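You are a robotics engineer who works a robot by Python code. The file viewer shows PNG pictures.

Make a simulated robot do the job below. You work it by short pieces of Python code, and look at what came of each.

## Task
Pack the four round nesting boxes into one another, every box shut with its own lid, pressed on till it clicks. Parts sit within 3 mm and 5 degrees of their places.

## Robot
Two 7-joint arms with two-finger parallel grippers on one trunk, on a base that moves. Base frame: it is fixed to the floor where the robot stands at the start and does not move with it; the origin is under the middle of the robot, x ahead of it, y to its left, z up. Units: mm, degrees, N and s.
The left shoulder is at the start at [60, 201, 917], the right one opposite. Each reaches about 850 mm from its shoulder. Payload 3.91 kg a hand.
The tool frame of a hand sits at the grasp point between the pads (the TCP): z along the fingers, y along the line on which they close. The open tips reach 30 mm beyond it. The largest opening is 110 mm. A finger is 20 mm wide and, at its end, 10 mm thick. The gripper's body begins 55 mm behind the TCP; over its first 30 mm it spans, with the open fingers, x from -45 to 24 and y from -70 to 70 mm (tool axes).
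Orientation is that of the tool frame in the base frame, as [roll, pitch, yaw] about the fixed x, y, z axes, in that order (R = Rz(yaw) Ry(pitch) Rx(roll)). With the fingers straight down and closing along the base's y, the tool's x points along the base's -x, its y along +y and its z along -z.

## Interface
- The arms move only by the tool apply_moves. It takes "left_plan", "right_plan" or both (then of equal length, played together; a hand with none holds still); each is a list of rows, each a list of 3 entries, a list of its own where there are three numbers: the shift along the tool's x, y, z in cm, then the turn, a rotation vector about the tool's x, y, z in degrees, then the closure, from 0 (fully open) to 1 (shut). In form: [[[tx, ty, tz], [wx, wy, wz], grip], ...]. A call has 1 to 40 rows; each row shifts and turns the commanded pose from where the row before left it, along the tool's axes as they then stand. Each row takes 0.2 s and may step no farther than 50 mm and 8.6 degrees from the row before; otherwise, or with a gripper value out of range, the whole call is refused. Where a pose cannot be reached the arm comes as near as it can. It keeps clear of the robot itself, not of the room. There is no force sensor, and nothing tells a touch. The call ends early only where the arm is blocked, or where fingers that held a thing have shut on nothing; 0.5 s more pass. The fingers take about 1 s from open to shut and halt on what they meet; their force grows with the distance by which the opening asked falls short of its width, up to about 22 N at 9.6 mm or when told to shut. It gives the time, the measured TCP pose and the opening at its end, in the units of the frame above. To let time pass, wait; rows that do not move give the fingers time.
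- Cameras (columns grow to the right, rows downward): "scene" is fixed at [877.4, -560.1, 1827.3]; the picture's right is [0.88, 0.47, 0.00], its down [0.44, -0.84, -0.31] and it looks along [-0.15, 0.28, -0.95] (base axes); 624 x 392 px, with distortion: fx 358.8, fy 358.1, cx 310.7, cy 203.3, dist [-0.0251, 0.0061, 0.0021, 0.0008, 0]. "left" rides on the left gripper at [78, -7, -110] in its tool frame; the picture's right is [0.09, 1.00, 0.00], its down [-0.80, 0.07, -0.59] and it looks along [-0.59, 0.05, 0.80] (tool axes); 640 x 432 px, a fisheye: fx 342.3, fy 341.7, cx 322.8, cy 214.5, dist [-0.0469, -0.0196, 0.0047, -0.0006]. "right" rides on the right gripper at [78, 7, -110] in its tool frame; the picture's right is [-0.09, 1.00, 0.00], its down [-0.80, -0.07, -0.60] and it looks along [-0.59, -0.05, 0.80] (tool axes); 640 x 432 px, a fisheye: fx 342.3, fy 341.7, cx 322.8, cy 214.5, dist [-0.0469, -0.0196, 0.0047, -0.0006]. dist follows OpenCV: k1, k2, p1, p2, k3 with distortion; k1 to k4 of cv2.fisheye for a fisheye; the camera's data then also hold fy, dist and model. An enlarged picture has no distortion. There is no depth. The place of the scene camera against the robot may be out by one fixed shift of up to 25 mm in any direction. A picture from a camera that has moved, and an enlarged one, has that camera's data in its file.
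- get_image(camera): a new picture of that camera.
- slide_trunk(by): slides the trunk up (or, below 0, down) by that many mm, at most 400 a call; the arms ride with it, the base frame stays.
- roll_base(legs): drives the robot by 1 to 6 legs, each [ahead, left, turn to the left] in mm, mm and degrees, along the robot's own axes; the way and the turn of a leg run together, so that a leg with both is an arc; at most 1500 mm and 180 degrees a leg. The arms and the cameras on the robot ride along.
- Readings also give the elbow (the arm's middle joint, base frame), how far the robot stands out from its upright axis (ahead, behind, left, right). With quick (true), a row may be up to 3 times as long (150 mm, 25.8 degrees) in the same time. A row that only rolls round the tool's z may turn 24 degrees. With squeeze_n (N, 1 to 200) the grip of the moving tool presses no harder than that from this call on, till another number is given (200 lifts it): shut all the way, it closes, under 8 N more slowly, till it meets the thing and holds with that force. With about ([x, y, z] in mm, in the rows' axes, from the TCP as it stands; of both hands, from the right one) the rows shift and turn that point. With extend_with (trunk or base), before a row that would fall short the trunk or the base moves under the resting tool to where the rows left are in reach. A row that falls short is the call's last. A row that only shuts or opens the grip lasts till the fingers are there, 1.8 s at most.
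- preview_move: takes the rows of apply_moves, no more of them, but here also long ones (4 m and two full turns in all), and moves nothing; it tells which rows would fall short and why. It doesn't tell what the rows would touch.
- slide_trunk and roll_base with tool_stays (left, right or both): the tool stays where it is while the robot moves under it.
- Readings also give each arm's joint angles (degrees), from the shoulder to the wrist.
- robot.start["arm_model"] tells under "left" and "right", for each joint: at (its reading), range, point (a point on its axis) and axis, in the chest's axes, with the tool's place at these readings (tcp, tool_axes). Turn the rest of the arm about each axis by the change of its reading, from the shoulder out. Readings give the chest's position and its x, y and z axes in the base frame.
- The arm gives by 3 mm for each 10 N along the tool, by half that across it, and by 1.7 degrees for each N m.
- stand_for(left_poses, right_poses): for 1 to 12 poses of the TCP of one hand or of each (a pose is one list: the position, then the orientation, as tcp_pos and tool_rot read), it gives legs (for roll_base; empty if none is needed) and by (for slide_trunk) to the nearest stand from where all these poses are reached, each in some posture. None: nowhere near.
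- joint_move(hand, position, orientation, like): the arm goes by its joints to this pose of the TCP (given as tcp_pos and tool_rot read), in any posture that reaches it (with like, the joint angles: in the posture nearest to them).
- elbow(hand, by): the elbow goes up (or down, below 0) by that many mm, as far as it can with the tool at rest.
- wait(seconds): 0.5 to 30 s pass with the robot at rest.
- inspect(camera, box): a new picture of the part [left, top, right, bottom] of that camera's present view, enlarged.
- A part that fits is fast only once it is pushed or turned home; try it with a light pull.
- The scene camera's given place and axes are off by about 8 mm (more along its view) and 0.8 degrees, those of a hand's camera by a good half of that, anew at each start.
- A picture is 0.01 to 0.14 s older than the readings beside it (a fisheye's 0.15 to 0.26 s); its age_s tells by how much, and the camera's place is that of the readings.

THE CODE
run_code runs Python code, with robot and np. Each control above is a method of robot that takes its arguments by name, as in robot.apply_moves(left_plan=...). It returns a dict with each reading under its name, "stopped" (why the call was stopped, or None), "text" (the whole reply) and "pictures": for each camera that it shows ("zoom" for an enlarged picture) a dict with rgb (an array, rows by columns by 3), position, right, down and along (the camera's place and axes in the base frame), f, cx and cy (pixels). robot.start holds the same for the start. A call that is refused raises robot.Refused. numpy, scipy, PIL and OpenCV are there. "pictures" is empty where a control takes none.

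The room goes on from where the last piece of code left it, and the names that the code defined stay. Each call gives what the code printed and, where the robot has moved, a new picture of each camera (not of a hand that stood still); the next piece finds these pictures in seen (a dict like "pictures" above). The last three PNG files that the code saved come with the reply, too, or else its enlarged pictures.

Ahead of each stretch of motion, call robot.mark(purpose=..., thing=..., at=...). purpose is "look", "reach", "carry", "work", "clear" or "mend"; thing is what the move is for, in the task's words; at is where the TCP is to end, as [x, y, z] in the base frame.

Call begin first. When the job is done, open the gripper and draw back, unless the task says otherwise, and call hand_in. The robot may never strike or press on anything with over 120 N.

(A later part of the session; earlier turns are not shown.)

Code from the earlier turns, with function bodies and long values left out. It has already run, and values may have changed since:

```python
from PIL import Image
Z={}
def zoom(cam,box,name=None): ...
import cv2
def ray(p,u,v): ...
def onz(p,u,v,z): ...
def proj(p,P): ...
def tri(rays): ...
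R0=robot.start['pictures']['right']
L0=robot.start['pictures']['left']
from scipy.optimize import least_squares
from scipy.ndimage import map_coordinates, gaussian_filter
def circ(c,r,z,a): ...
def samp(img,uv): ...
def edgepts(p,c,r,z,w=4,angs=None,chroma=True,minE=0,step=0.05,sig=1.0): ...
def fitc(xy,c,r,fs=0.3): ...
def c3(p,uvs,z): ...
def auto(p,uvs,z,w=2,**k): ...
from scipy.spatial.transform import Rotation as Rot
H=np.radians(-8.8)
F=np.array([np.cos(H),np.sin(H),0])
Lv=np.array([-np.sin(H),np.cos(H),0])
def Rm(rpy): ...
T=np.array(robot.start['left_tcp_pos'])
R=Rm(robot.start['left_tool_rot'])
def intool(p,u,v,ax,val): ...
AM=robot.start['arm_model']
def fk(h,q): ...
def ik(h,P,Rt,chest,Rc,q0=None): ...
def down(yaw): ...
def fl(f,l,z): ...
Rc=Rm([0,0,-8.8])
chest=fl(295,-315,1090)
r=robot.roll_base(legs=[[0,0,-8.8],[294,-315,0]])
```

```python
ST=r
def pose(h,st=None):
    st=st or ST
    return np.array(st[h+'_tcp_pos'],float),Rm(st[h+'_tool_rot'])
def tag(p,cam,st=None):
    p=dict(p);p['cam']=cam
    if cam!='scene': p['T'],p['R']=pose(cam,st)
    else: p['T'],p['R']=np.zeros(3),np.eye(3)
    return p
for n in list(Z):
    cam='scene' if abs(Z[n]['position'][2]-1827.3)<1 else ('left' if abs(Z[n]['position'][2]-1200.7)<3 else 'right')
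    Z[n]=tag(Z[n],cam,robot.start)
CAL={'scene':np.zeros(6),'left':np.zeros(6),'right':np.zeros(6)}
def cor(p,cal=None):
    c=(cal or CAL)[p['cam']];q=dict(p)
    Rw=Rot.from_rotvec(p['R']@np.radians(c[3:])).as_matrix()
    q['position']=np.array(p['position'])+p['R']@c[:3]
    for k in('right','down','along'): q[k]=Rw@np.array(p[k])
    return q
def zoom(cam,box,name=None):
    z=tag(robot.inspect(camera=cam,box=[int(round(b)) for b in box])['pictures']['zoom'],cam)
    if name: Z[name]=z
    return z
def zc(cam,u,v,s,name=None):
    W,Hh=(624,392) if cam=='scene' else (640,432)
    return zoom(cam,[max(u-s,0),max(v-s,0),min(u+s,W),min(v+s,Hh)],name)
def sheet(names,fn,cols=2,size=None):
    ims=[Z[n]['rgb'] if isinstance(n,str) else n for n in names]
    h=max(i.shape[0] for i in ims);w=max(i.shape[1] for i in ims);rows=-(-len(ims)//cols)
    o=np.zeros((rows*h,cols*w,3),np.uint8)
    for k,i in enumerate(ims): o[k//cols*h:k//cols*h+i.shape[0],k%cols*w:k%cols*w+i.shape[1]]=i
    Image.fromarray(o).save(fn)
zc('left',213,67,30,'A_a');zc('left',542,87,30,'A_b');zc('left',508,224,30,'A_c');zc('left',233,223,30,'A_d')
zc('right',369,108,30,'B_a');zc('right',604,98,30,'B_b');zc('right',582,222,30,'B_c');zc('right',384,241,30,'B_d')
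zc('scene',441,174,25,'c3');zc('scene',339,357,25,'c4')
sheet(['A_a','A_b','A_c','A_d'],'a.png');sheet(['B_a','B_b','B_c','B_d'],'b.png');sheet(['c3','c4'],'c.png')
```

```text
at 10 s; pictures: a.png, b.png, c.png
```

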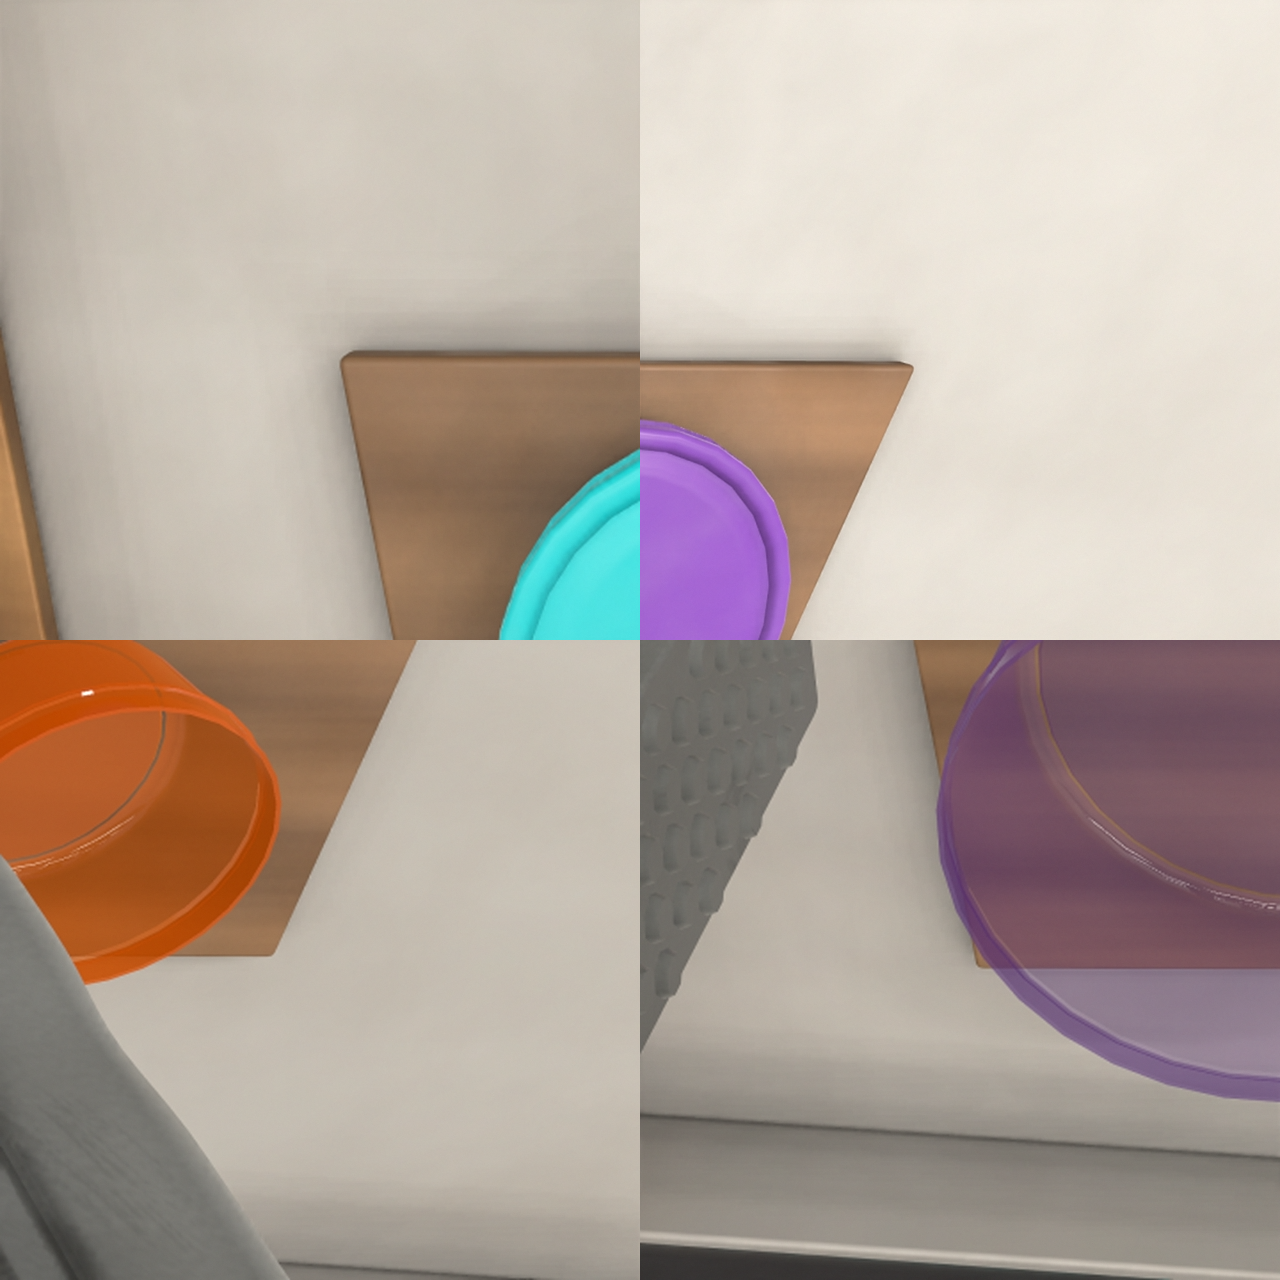

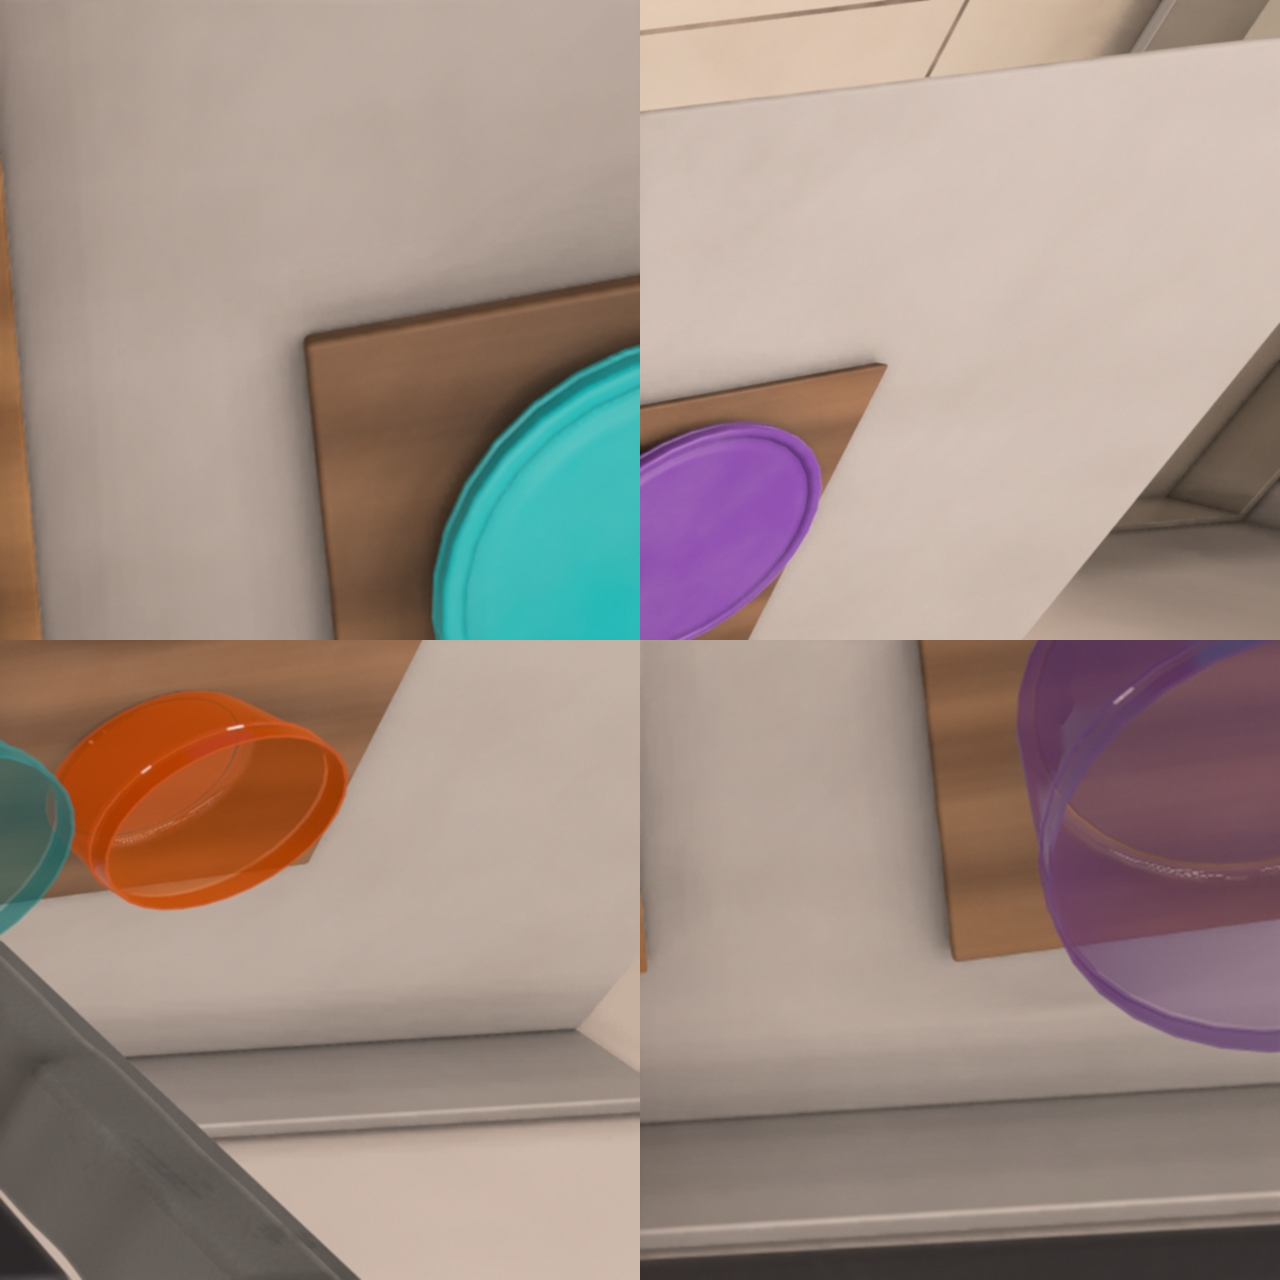

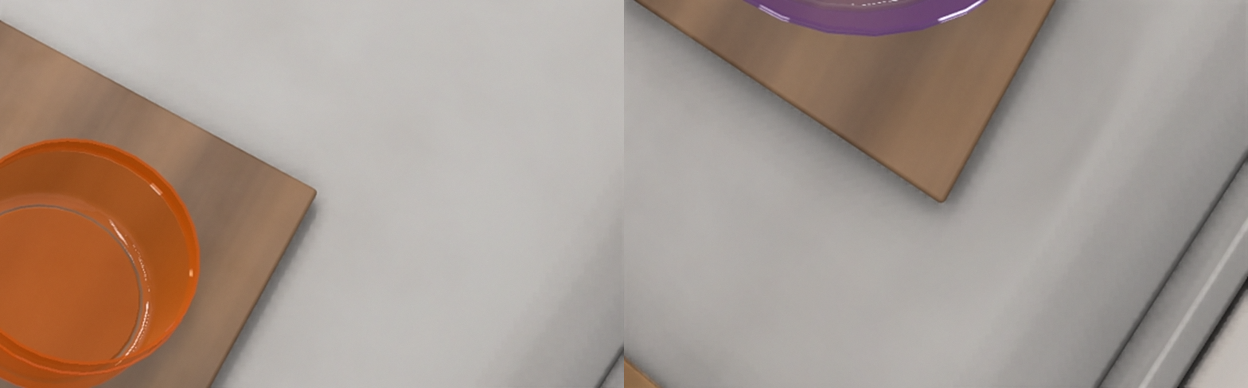

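```python
zc('left',205,172,30,'FL1');zc('left',435,192,30,'FL2');zc('right',207,188,30,'FR1');zc('right',448,170,30,'FR2')
def boost(n,g=2.0): return np.clip(Z[n]['rgb'].astype(float)*g,0,255).astype(np.uint8)
sheet([boost(n,1.5) for n in['FL1','FL2','FR1','FR2']],'a.png')
```

```text
at 10 s; pictures: a.png
```

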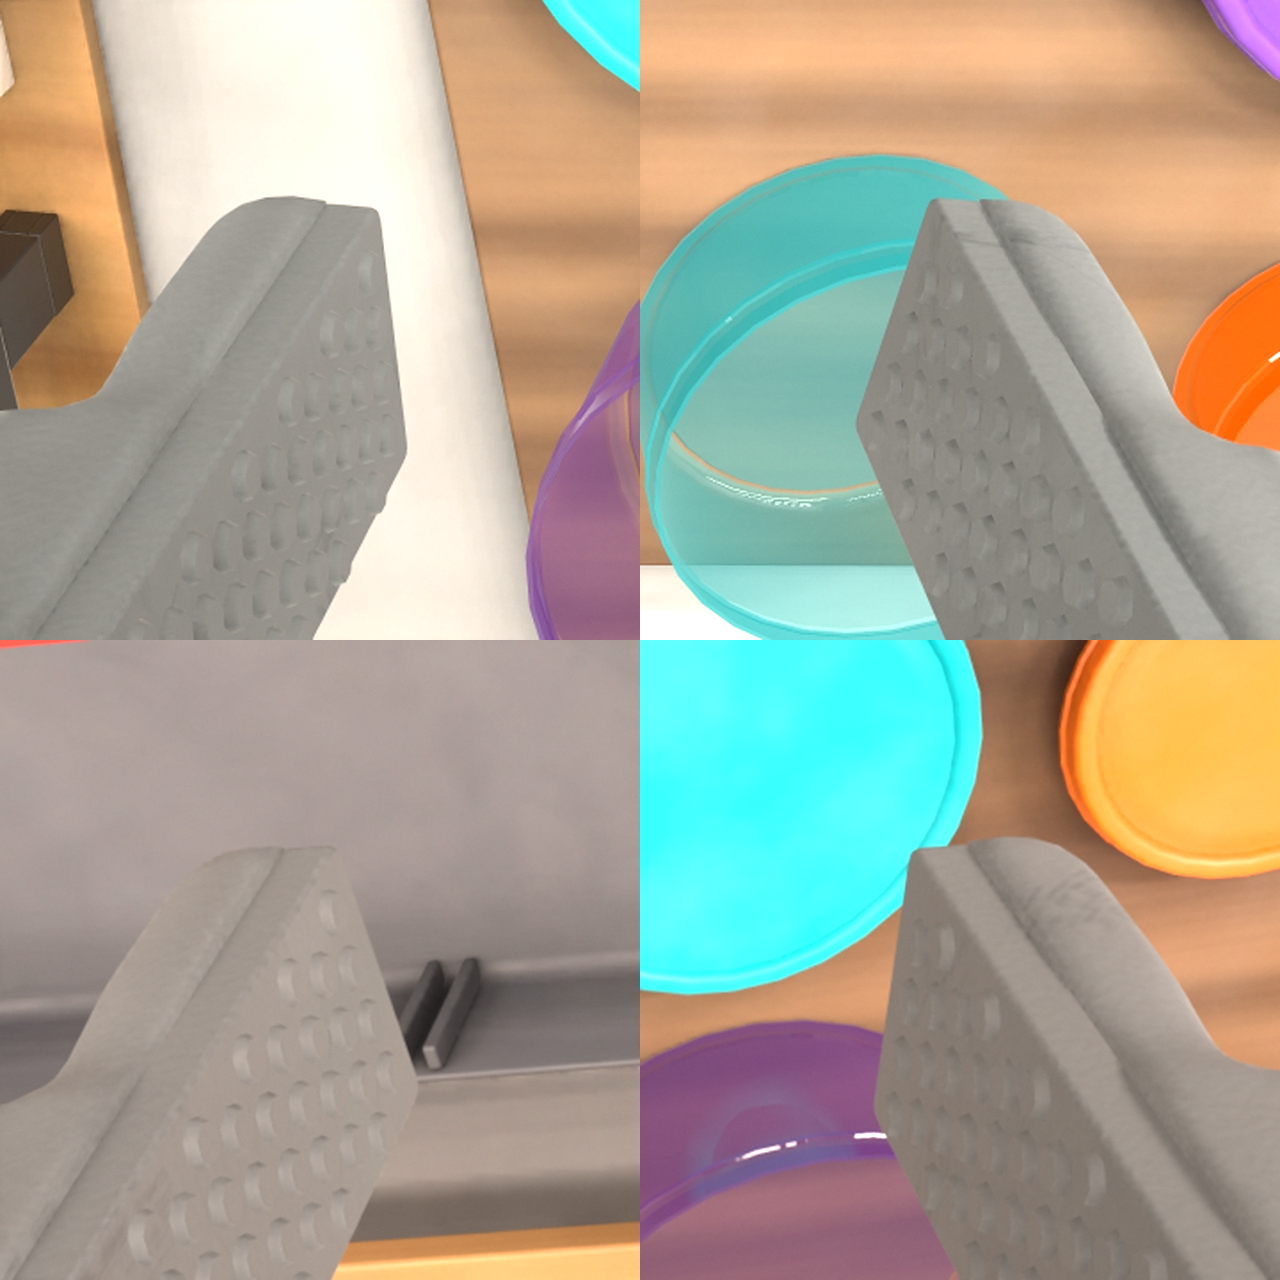

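```python
OBS=[('A_a',340,361,'a'),('A_b',274,368,'b'),('A_c',273,316,'c'),('A_d',337,328,'d'),
('B_a',304,339,'a'),('B_b',247,365,'b'),('B_c',308,223,'c'),('B_d',313,322,'d'),
('c1',155,221,'a'),('c2',276,145,'b'),('c3',317,191,'c'),('c4',320,204,'d'),('L2',130,241,'a'),('L1',573,279,'b')]
FOBS=[('FL1',379,208,1,-1),('FL1',408,455,-1,-1),('FL2',291,199,1,1),('FL2',215,427,-1,1),('FR1',334,207,1,-1),('FR1',419,449,-1,-1),('FR2',273,211,1,1),('FR2',233,470,-1,1)]
def res(x,fx_sig=10):
    cal={'scene':x[0:6],'left':x[6:12],'right':x[12:18]}
    bx,by,bz,ba,bw,bl=x[18:24];x0,hw,fy,fz=x[24:28];od=x[28:31]
    u=np.array([np.cos(np.radians(ba)),np.sin(np.radians(ba)),0]);v=np.array([-u[1],u[0],0]);a=np.array([bx,by,bz])
    P=dict(a=a,b=a+v*bl,c=a+v*bl+u*bw,d=a+u*bw);out=[]
    for n,uu,vv,k in OBS:
        o,d=ray(cor(Z[n],cal),uu,vv);p=P[k]
        if n in('L1','L2'): p=Rm([0,0,od[2]])@p+np.r_[od[:2],0]
        e=(p-o);e=e-d*(e@d);out+=list(e/(0.4 if Z[n]['cam']=='scene' else 0.8))
    for n,uu,vv,sx,sy in FOBS:
        z=Z[n];o,d=ray(cor(z,cal),uu,vv);p=z['T']+z['R']@np.array([x0+sx*hw,sy*fy,fz])
        e=(p-o);e=e-d*(e@d);out+=list(e/0.2)
    out+=list(x[0:3]/20)+list(x[3:6]/0.7)+list(x[6:9]/3)+list(x[9:12]/0.35)+list(x[12:15]/3)+list(x[15:18]/0.35)+[x0/fx_sig,(hw-10)/1,(fy-55)/0.5,(fz-30)/1]+list(od/np.array([2,2,.2]))
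    return np.array(out)
x=np.r_[np.zeros(18),660,-590,838,-3.5,320,600,0,10,55,30,0,0,0]
np.set_printoptions(suppress=True,linewidth=160,precision=2)
for sg in (10,0.3):
    s=least_squares(res,x,kwargs=dict(fx_sig=sg));sd=np.sqrt(np.diag(np.linalg.inv(s.jac.T@s.jac)))
    print('cost',s.cost)
    for n,a,b in(('scene',0,6),('left',6,12),('right',12,18),('board',18,24),('fing',24,28),('odo',28,31)): print(n,s.x[a:b],sd[a:b])
    print(np.linalg.norm(s.fun[:66].reshape(-1,3),axis=1))
```

```text
cost 10.60512117651096
scene [  5.79 -13.9    8.15  -0.7   -0.16   0.36] [4.74 3.82 3.07 0.2  0.2  0.1 ]
left [ 2.5   0.69 -4.11  0.05  0.33 -0.53] [2.06 0.38 1.33 0.09 0.16 0.09]
right [-1.77 -0.24  4.51  0.48 -0.11  0.12] [2.06 0.26 1.28 0.07 0.13 0.08]
board [ 668.25 -611.21  824.7    -3.54  329.52  610.45] [2.64 0.88 2.44 0.09 1.3  2.31]
fing [-3.59  9.55 55.04 29.98] [2.17 0.11 0.44 0.93]
odo [1.77 0.46 0.09] [1.46 1.64 0.11]
[0.6  0.48 0.43 0.53 1.37 0.41 0.79 0.5  0.53 0.45 0.26 0.32 0.18 0.44 0.84 0.14 0.31 0.58 0.22 0.22 0.87 0.61]
cost 11.946267698973932
scene [  2.32 -13.49   7.32  -0.7   -0.16   0.36] [4.23 3.81 3.03 0.2  0.2  0.1 ]
left [ 5.6   0.76 -3.71  0.06  0.37 -0.52] [0.81 0.37 1.31 0.09 0.16 0.09]
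right [ 1.38 -0.26  4.89  0.48 -0.08  0.12] [0.74 0.26 1.26 0.07 0.13 0.08]
board [ 664.78 -610.7   824.33   -3.54  329.37  610.2 ] [1.58 0.82 2.43 0.09 1.29 2.3 ]
fing [-0.07  9.51 54.84 29.89] [0.3  0.11 0.42 0.93]
odo [1.73 0.24 0.09] [1.46 1.63 0.11]
[0.61 0.45 0.48 0.58 1.37 0.38 0.76 0.47 0.53 0.48 0.29 0.31 0.24 0.36 0.82 0.13 0.33 0.59 0.19 0.25 0.87 0.62]
at 10 s; pictures: none, as the robot has not moved
```

```python
X0=s.x.copy();CAL={'scene':X0[0:6],'left':X0[6:12],'right':X0[12:18]};ZB=X0[20]
from scipy.spatial import ConvexHull
def lidprof(R_,h,rr=2.2,bead=0.5):
    t=np.radians([0,20,40,60,90]);return np.array([(R_+bead,0.0),(R_+bead,1.5)]+[(R_-rr+rr*np.cos(a),h-rr+rr*np.sin(a)) for a in t])
def boxprof(R_,h,db=1.5,rr=6):
    t=np.radians([0,20,40,60,90]);return np.array([(R_,h-0.3),(R_,h-5)]+[(R_-db-rr+rr*np.cos(a),rr-rr*np.sin(a)) for a in t])
def hull(p,c,prof):
    a=np.radians(np.arange(0,360,2.));uv=np.vstack([proj(p,circ(c,r_,c[2]+z_,a)) for r_,z_ in prof])
    hv=uv[ConvexHull(uv).vertices];hv=np.vstack([hv,hv[:1]]);sl=np.r_[0,np.cumsum(np.linalg.norm(np.diff(hv,axis=0),axis=1))]
    t=np.linspace(0,sl[-1],160,endpoint=False);q=np.stack([np.interp(t,sl,hv[:,0]),np.interp(t,sl,hv[:,1])],1)
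    tg=np.roll(q,-1,0)-np.roll(q,1,0);n=np.stack([tg[:,1],-tg[:,0]],1);n/=np.linalg.norm(n,axis=1)[:,None]
    if ((q-q.mean(0))*n).sum()<0:n=-n
    return q,n
def feat(rgb,col):
    i=rgb.astype(float);r_,g,b=[i[...,k] for k in range(3)];t=r_+g+b+30
    return {'k':(r_+b-2*g),'p':(r_*.3+1.7*b-2*g),'c':(g+b-2*r_),'o':(r_-b)*2}[col]/t
def sil(p,c,prof,col,w=10,th=0.012):
    q,n=hull(p,c,prof);img=gaussian_filter(feat(p['rgb'],col),1.0);Hh,W=img.shape;out=[]
    t=np.arange(-w,w,0.25)
    for a,b in zip(q,n):
        uv=a+t[:,None]*b
        if uv.min()<1 or uv[:,0].max()>W-2 or uv[:,1].max()>Hh-2: continue
        v=map_coordinates(img,[uv[:,1],uv[:,0]],order=1);g=-gaussian_filter(np.gradient(v)*4,2);i=g.argmax()
        if 2<i<len(t)-3 and g[i]>th: out.append(uv[i])
    return np.array(out).reshape(-1,2)
def rays(p,uv):
    if 'dist' in p: return np.array(p['position']),np.array([ray(p,*a)[1] for a in uv])
    d=((uv[:,0]-p['cx'])/p['f'])[:,None]*p['right']+((uv[:,1]-p['cy'])/p['f'])[:,None]*p['down']+p['along']
    return np.array(p['position']),d
def sres(p,uv,c,prof):
    o,d=rays(p,uv);zz=c[2]+prof[:,1]
    t=(zz[None,:]-o[2])/d[:,2:3]
    return (np.hypot(o[0]+t*d[:,0:1]-c[0],o[1]+t*d[:,1:2]-c[1])-prof[None,:,0]).min(1)
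def draw(p,c,prof,uv=None):
    im=p['rgb'].copy();q,_=hull(p,c,prof)
    for a in q[::2]: cv2.circle(im,(int(round(a[0])),int(round(a[1]))),1,(255,255,0),-1)
    if uv is not None:
        for a in uv: im[int(round(a[1])),int(round(a[0]))]=(0,0,0)
    return im
def zobj(cam,c,R_,h,name=None,m=1.15):
    full=cor(tag(robot.get_image(camera=cam)['pictures'][cam],cam))
    a=np.radians(np.arange(0,360,10.));uv=np.vstack([proj(full,circ(c,R_,c[2]+z_,a)) for z_ in(0,h)])
    lo,hi=uv.min(0),uv.max(0);ce=(lo+hi)/2;hs=(hi-lo)/2*m+2;Hh,W=full['rgb'].shape[:2]
    return zoom(cam,[max(ce[0]-hs[0],0),max(ce[1]-hs[1],0),min(ce[0]+hs[0],W),min(ce[1]+hs[1],Hh)],name)
OB={}
for k,n,pts,h in [('pl','pl',[(57,165),(205,31),(361,170),(210,308)],10),('cl','cl',[(122,265),(228,160),(326,262),(222,365)],10),('ol','cl',[(269,90),(346,16),(418,88),(342,160)],10),('kl','kl',[(179,195),(307,73),(435,195),(307,315)],10),
 ('pb','pb',[(134,195),(297,26),(465,198),(300,369)],72),('cb','cb',[(151,180),(312,27),(481,190),(318,348)],56),('ob','pl',[(410,290),(497,210),(594,300),(505,384)],41),('kb','kb',[(187,190),(306,71),(429,192),(308,312)],25)]:
    q=c3(cor(Z[n]),pts,ZB+h-(2 if k[1]=='l' else 0));OB[k]=np.array([q[0],q[1],ZB,q[2],h])
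    for cam in('scene','left','right'): zobj(cam,OB[k][:3],q[2],h,k+'_1'+cam[0])
def prof(k,o): return lidprof(o[3],o[4]) if k[1]=='l' else boxprof(o[3],o[4])
EP={}
for k in OB:
    names=[k+'_1'+c for c in 'slr']
    for w in(20,8):
        o=OB[k]
        for n in names: EP[n]=sil(cor(Z[n]),o[:3],prof(k,o),k[0],w)
        f=lambda q:np.concatenate([sres(cor(Z[n]),EP[n],[q[0],q[1],ZB],prof(k,[0,0,0,q[2],q[3]])) for n in names])
        s=least_squares(f,o[[0,1,3,4]],loss='cauchy',f_scale=0.4);OB[k]=np.array([s.x[0],s.x[1],ZB,s.x[2],s.x[3]])
    print(k,OB[k],np.median(abs(s.fun)).round(2),'f,l',(OB[k][:3]@F).round(),(OB[k][:3]@Lv).round())
sheet([draw(cor(Z[k+'_1l']),OB[k][:3],prof(k,OB[k])) for k in('kl','ol','cl','pl')],'a.png')
sheet([draw(cor(Z[k+'_1l']),OB[k][:3],prof(k,OB[k])) for k in('kb','ob','cb','pb')],'b.png')
```

```text
pl [ 790.84 -105.43  824.33   78.45   22.86] 0.88 f,l 798.0 17.0
cl [ 744.43 -525.89  824.33   63.97   22.9 ] 0.29 f,l 816.0 -406.0
ol [ 756.8  -390.07  824.33   48.6    14.16] 0.34 f,l 808.0 -270.0
kl [ 764.99 -262.03  824.33   31.66   17.08] 0.44 f,l 796.0 -142.0
pb [ 904.48 -526.18  824.33   76.83   80.28] 0.42 f,l 974.0 -382.0
cb [ 937.62 -246.31  824.33   59.98   64.74] 0.4 f,l 964.0 -100.0
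ob [ 955.31 -110.94  824.33   44.1    47.95] 0.45 f,l 961.0 37.0
kb [ 924.28 -379.6   824.33   29.1    30.95] 0.24 f,l 971.0 -234.0
at 10 s; pictures: a.png, b.png
```

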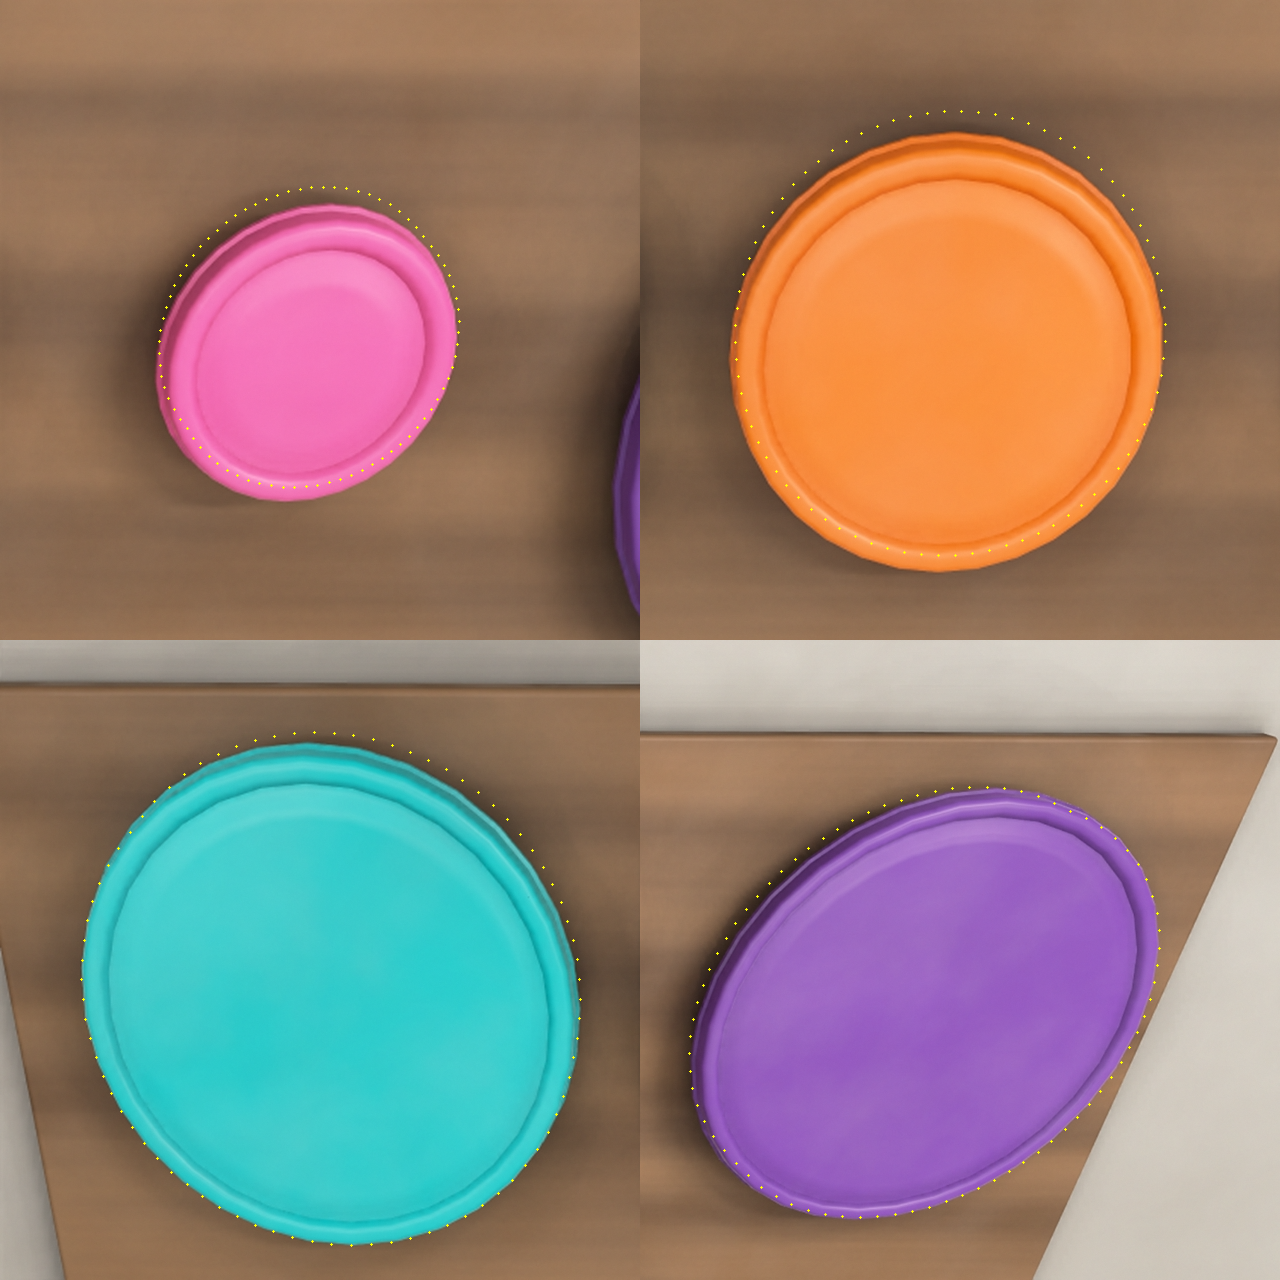

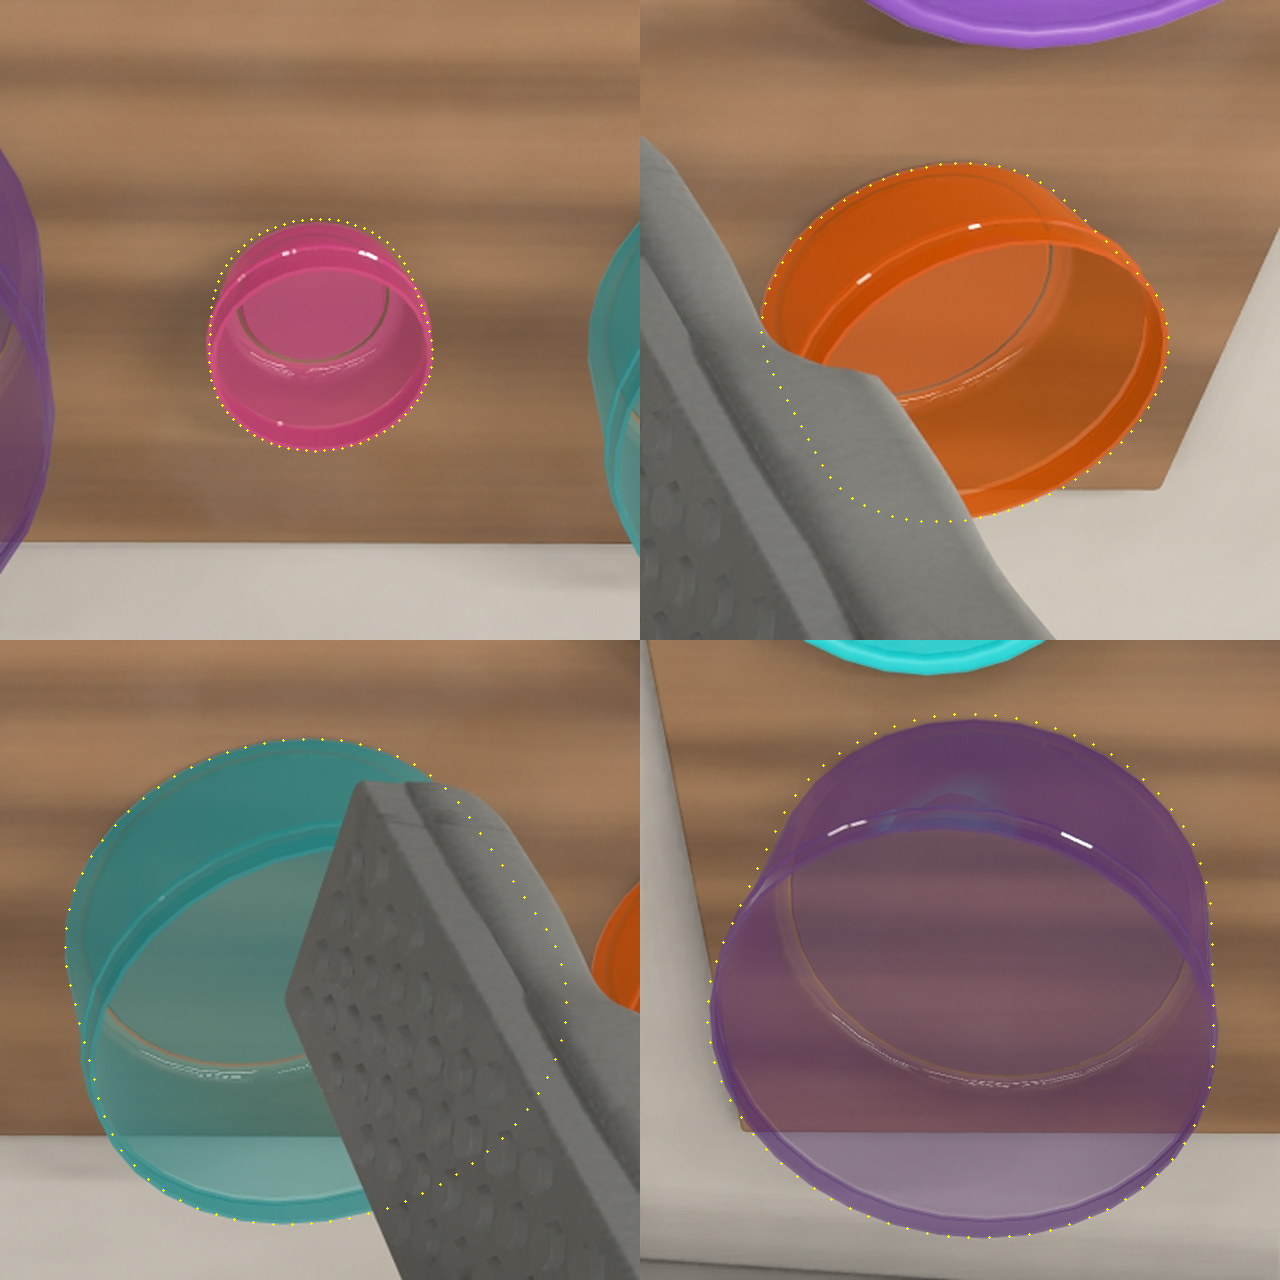

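```python
for k in ('kl','ol','cl','pl'):
    names=[k+'_1'+c for c in 'slr'];OB[k][2]=ZB+11;OB[k][4]=12
    for w in(30,15,8):
        o=OB[k]
        for n in names: EP[n]=sil(cor(Z[n]),o[:3],prof(k,o),k[0],w)
        f=lambda q:np.concatenate([sres(cor(Z[n]),EP[n],q[:3],prof(k,q)) for n in names])
        s=least_squares(f,o,loss='cauchy',f_scale=1 if w>20 else 0.4);OB[k]=s.x
    print(k,OB[k],np.median(abs(s.fun)).round(2),'f,l',(OB[k][:3]@F).round(),(OB[k][:3]@Lv).round())
sheet([draw(cor(Z[k+'_1l']),OB[k][:3],prof(k,OB[k])) for k in('kl','ol','cl','pl')],'a.png')
sheet([draw(cor(Z[k+'_1r']),OB[k][:3],prof(k,OB[k])) for k in('kl','ol','cl','pl')],'b.png')
Image.fromarray((255*(Z['f6']['rgb']/255.)**0.45).astype(np.uint8)).resize((1000,1000),Image.BICUBIC).save('c.png')
```

```text
kl [ 765.72 -264.78  837.35   32.37    9.89] 0.16 f,l 797.0 -145.0
ol [ 757.92 -391.64  837.59   48.49    8.92] 0.17 f,l 809.0 -271.0
cl [ 744.64 -525.98  837.69   64.37    8.11] 0.14 f,l 816.0 -406.0
pl [ 790.31 -107.77  836.93   80.2    10.52] 0.18 f,l 797.0 14.0
at 10 s; pictures: a.png, b.png, c.png
```

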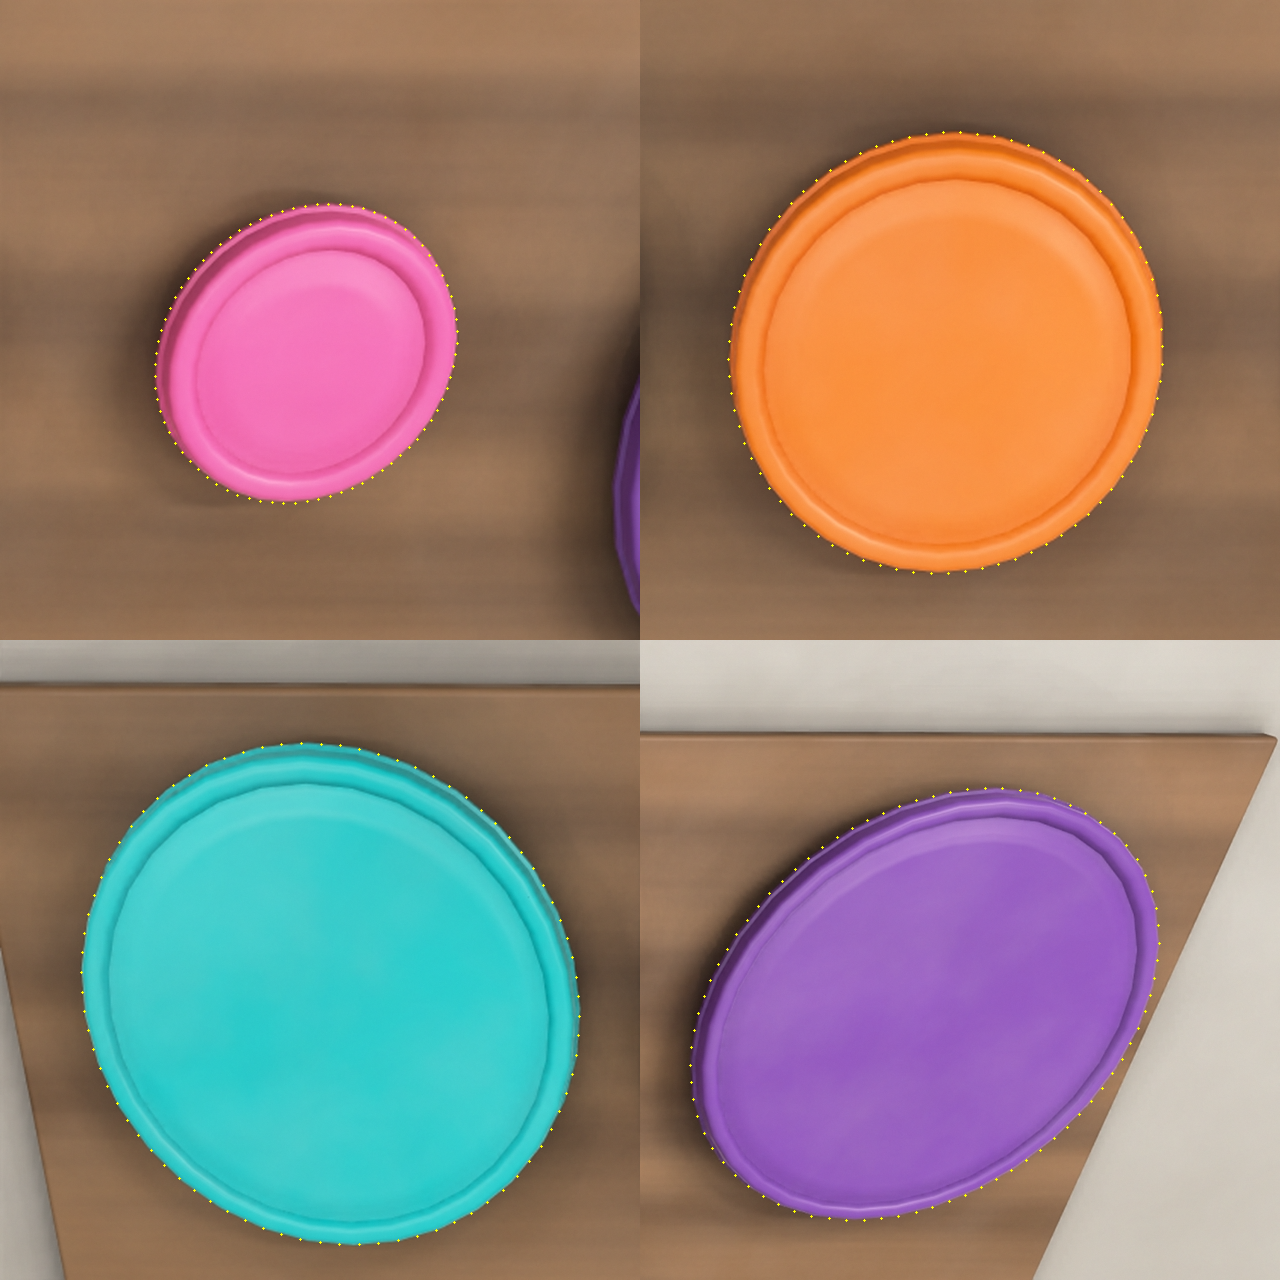

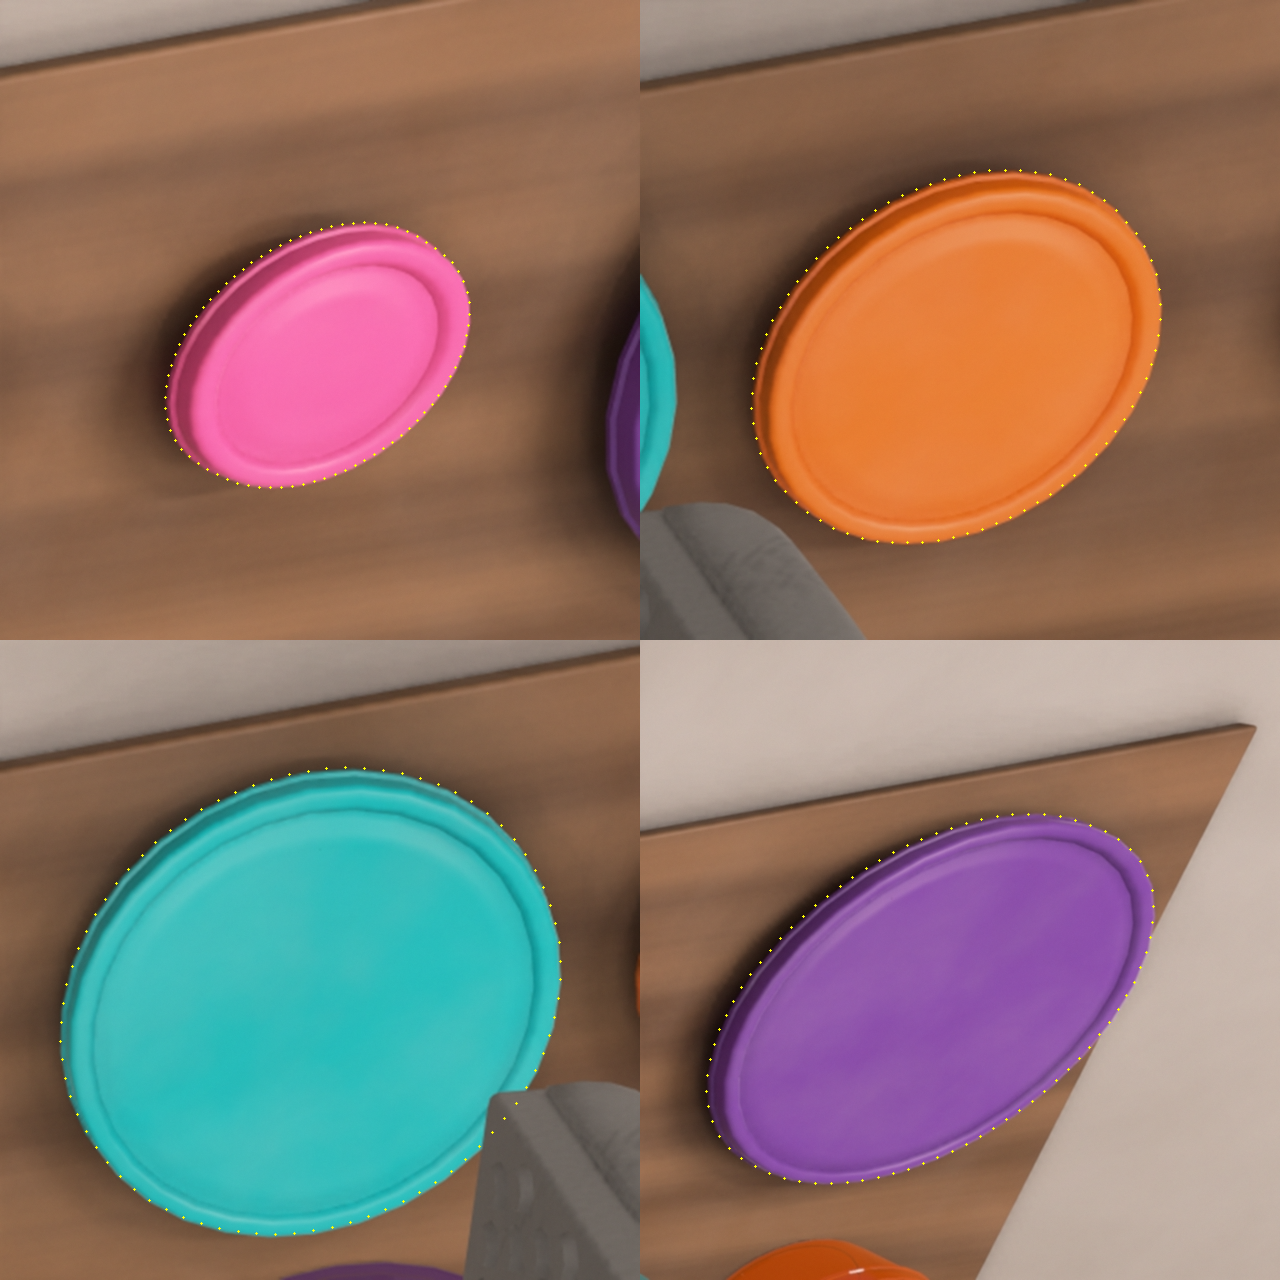

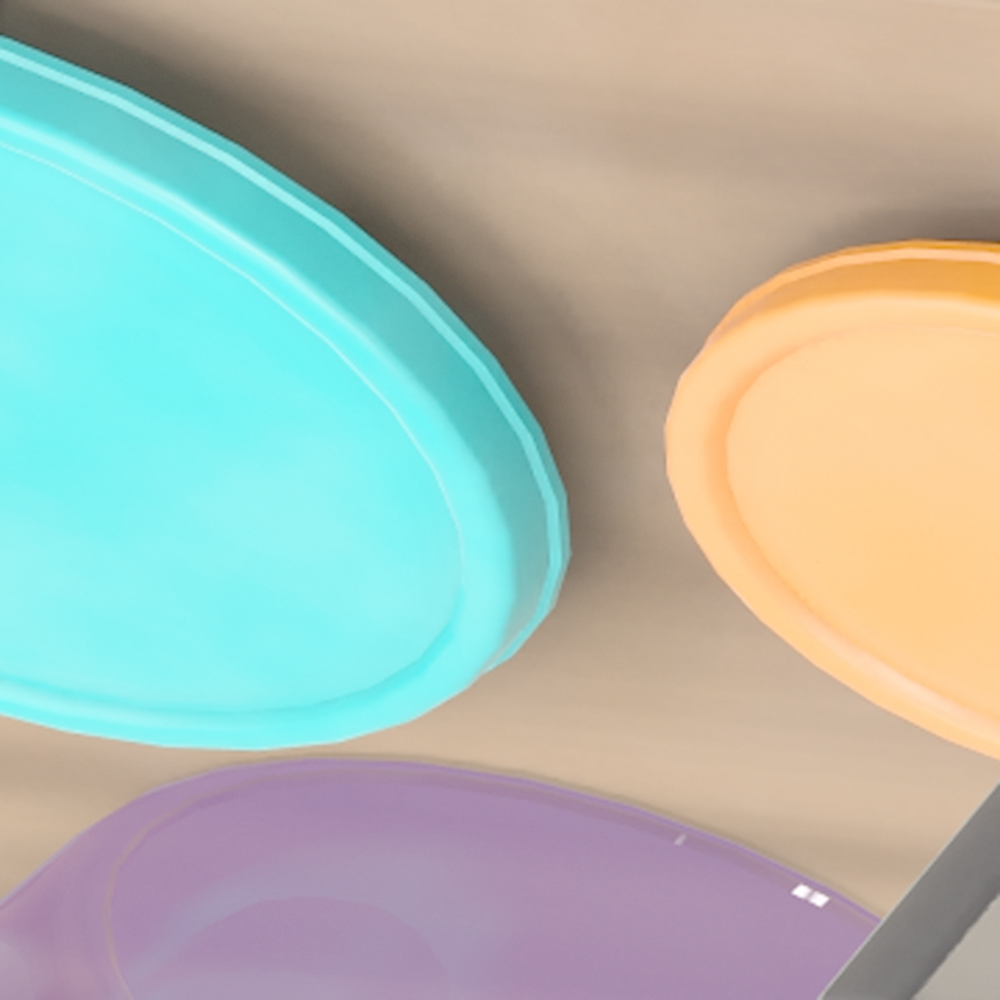

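```python
for z in (200,250,300):
    print(z,[onz(cor(Z['base']),*uv,z).round() for uv in [(419,160),(330,308),(120,235),(200,290),(350,90)]],onz(cor(Z['Rc2']),10,96,z).round(),onz(cor(Z['Rs']),583,200,z).round())
for z in (20,50): print(z,[onz(cor(Z['base']),*uv,z).round() for uv in [(430,205),(405,255),(345,340),(160,285)]])
for a,b in [((243,343),(140,447)),((398,291),(353,462))]:
    P,e=tri([ray(cor(Z['Rc']),*a),ray(cor(Z['Lc']),*b)]); print(P.round(),e,'f',(P@F).round(),'l',(P@Lv).round())
zs=P[2]
R0t=cor(tag(R0,'right',robot.start));L0t=cor(tag(L0,'left',robot.start))
for uv in [(150,104),(280,99),(400,107),(490,121)]: P=onz(R0t,*uv,429);print((P@F).round(),(P@Lv).round())
zoom('scene',[100,90,300,270],'b2');zoom('right',[380,0,640,100],'b3')
```

```text
200 [array([213., 190., 200.]), array([ 224., -148.,  200.]), array([-196., -207.,  200.]), array([  -3., -229.,  200.]), array([ 16., 260., 200.])] [240. -25. 200.] [ -75. -243.  200.]
250 [array([233., 167., 250.]), array([ 244., -161.,  250.]), array([-163., -219.,  250.]), array([  24., -240.,  250.]), array([ 43., 235., 250.])] [241. -37. 250.] [ -59. -245.  250.]
300 [array([253., 143., 300.]), array([ 264., -174.,  300.]), array([-130., -230.,  300.]), array([  51., -250.,  300.]), array([ 69., 209., 300.])] [242. -48. 300.] [ -43. -246.  300.]
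20 [array([213., 193.,  20.]), array([225.,  71.,  20.]), array([ 214., -145.,   20.]), array([-178., -221.,   20.])]
50 [array([224., 181.,  50.]), array([236.,  60.,  50.]), array([ 225., -152.,   50.]), array([-160., -226.,   50.])]
[  410. -1080.   420.] [0.7, 0.7] f 570.0 l -1005.0
[  414. -1102.   -17.] [1.0, 1.0] f 577.0 l -1025.0
570.0 -698.0
563.0 -329.0
561.0 -24.0
560.0 243.0
at 10 s; pictures: 092_zoom.png, 093_zoom.png
```

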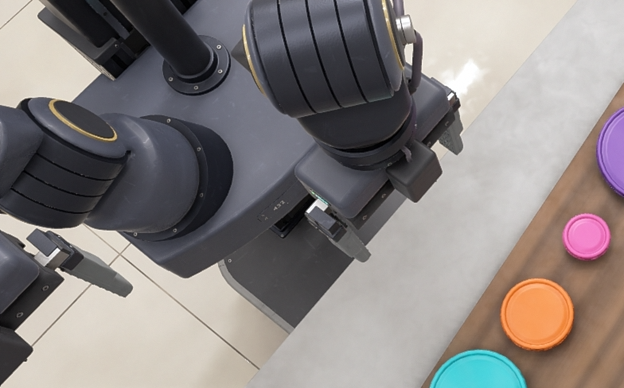

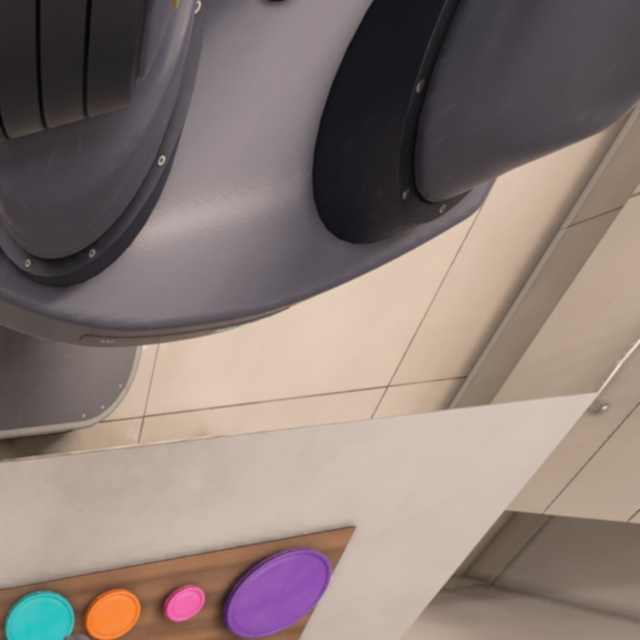

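```python
full=cor(tag(robot.get_image(camera='right')['pictures']['right'],'right'))
uv=proj(full,[fl(540,-150,250)]);print(uv)
zoom('right',[uv[0,0]-45,0,uv[0,0]+45,45],'b4')
for uv in [(10,438),(70,430)]: print([ (onz(cor(Z['b3']),*uv,z)@F).round() for z in (30,250)])
for uv in [(10,457),(70,452),(200,436)]: print([ (onz(cor(Z['b3']),*uv,z)@F).round() for z in (100,425,815)])
print(robot.stand_for(left_poses=[[*fl(961,37,890),180,0,171.2],[*fl(974,-287,925),180,0,171.2]],right_poses=[[*fl(974,-477,925),180,0,171.2]])['text'])
```

```text
[[445.07   2.23]]
[np.float64(509.0), np.float64(514.0)]
[np.float64(506.0), np.float64(512.0)]
[np.float64(560.0), np.float64(555.0), np.float64(549.0)]
[np.float64(565.0), np.float64(559.0), np.float64(551.0)]
[np.float64(561.0), np.float64(556.0), np.float64(550.0)]
legs: None
by: None
at 10 s; pictures: scene, 095_zoom.png
```

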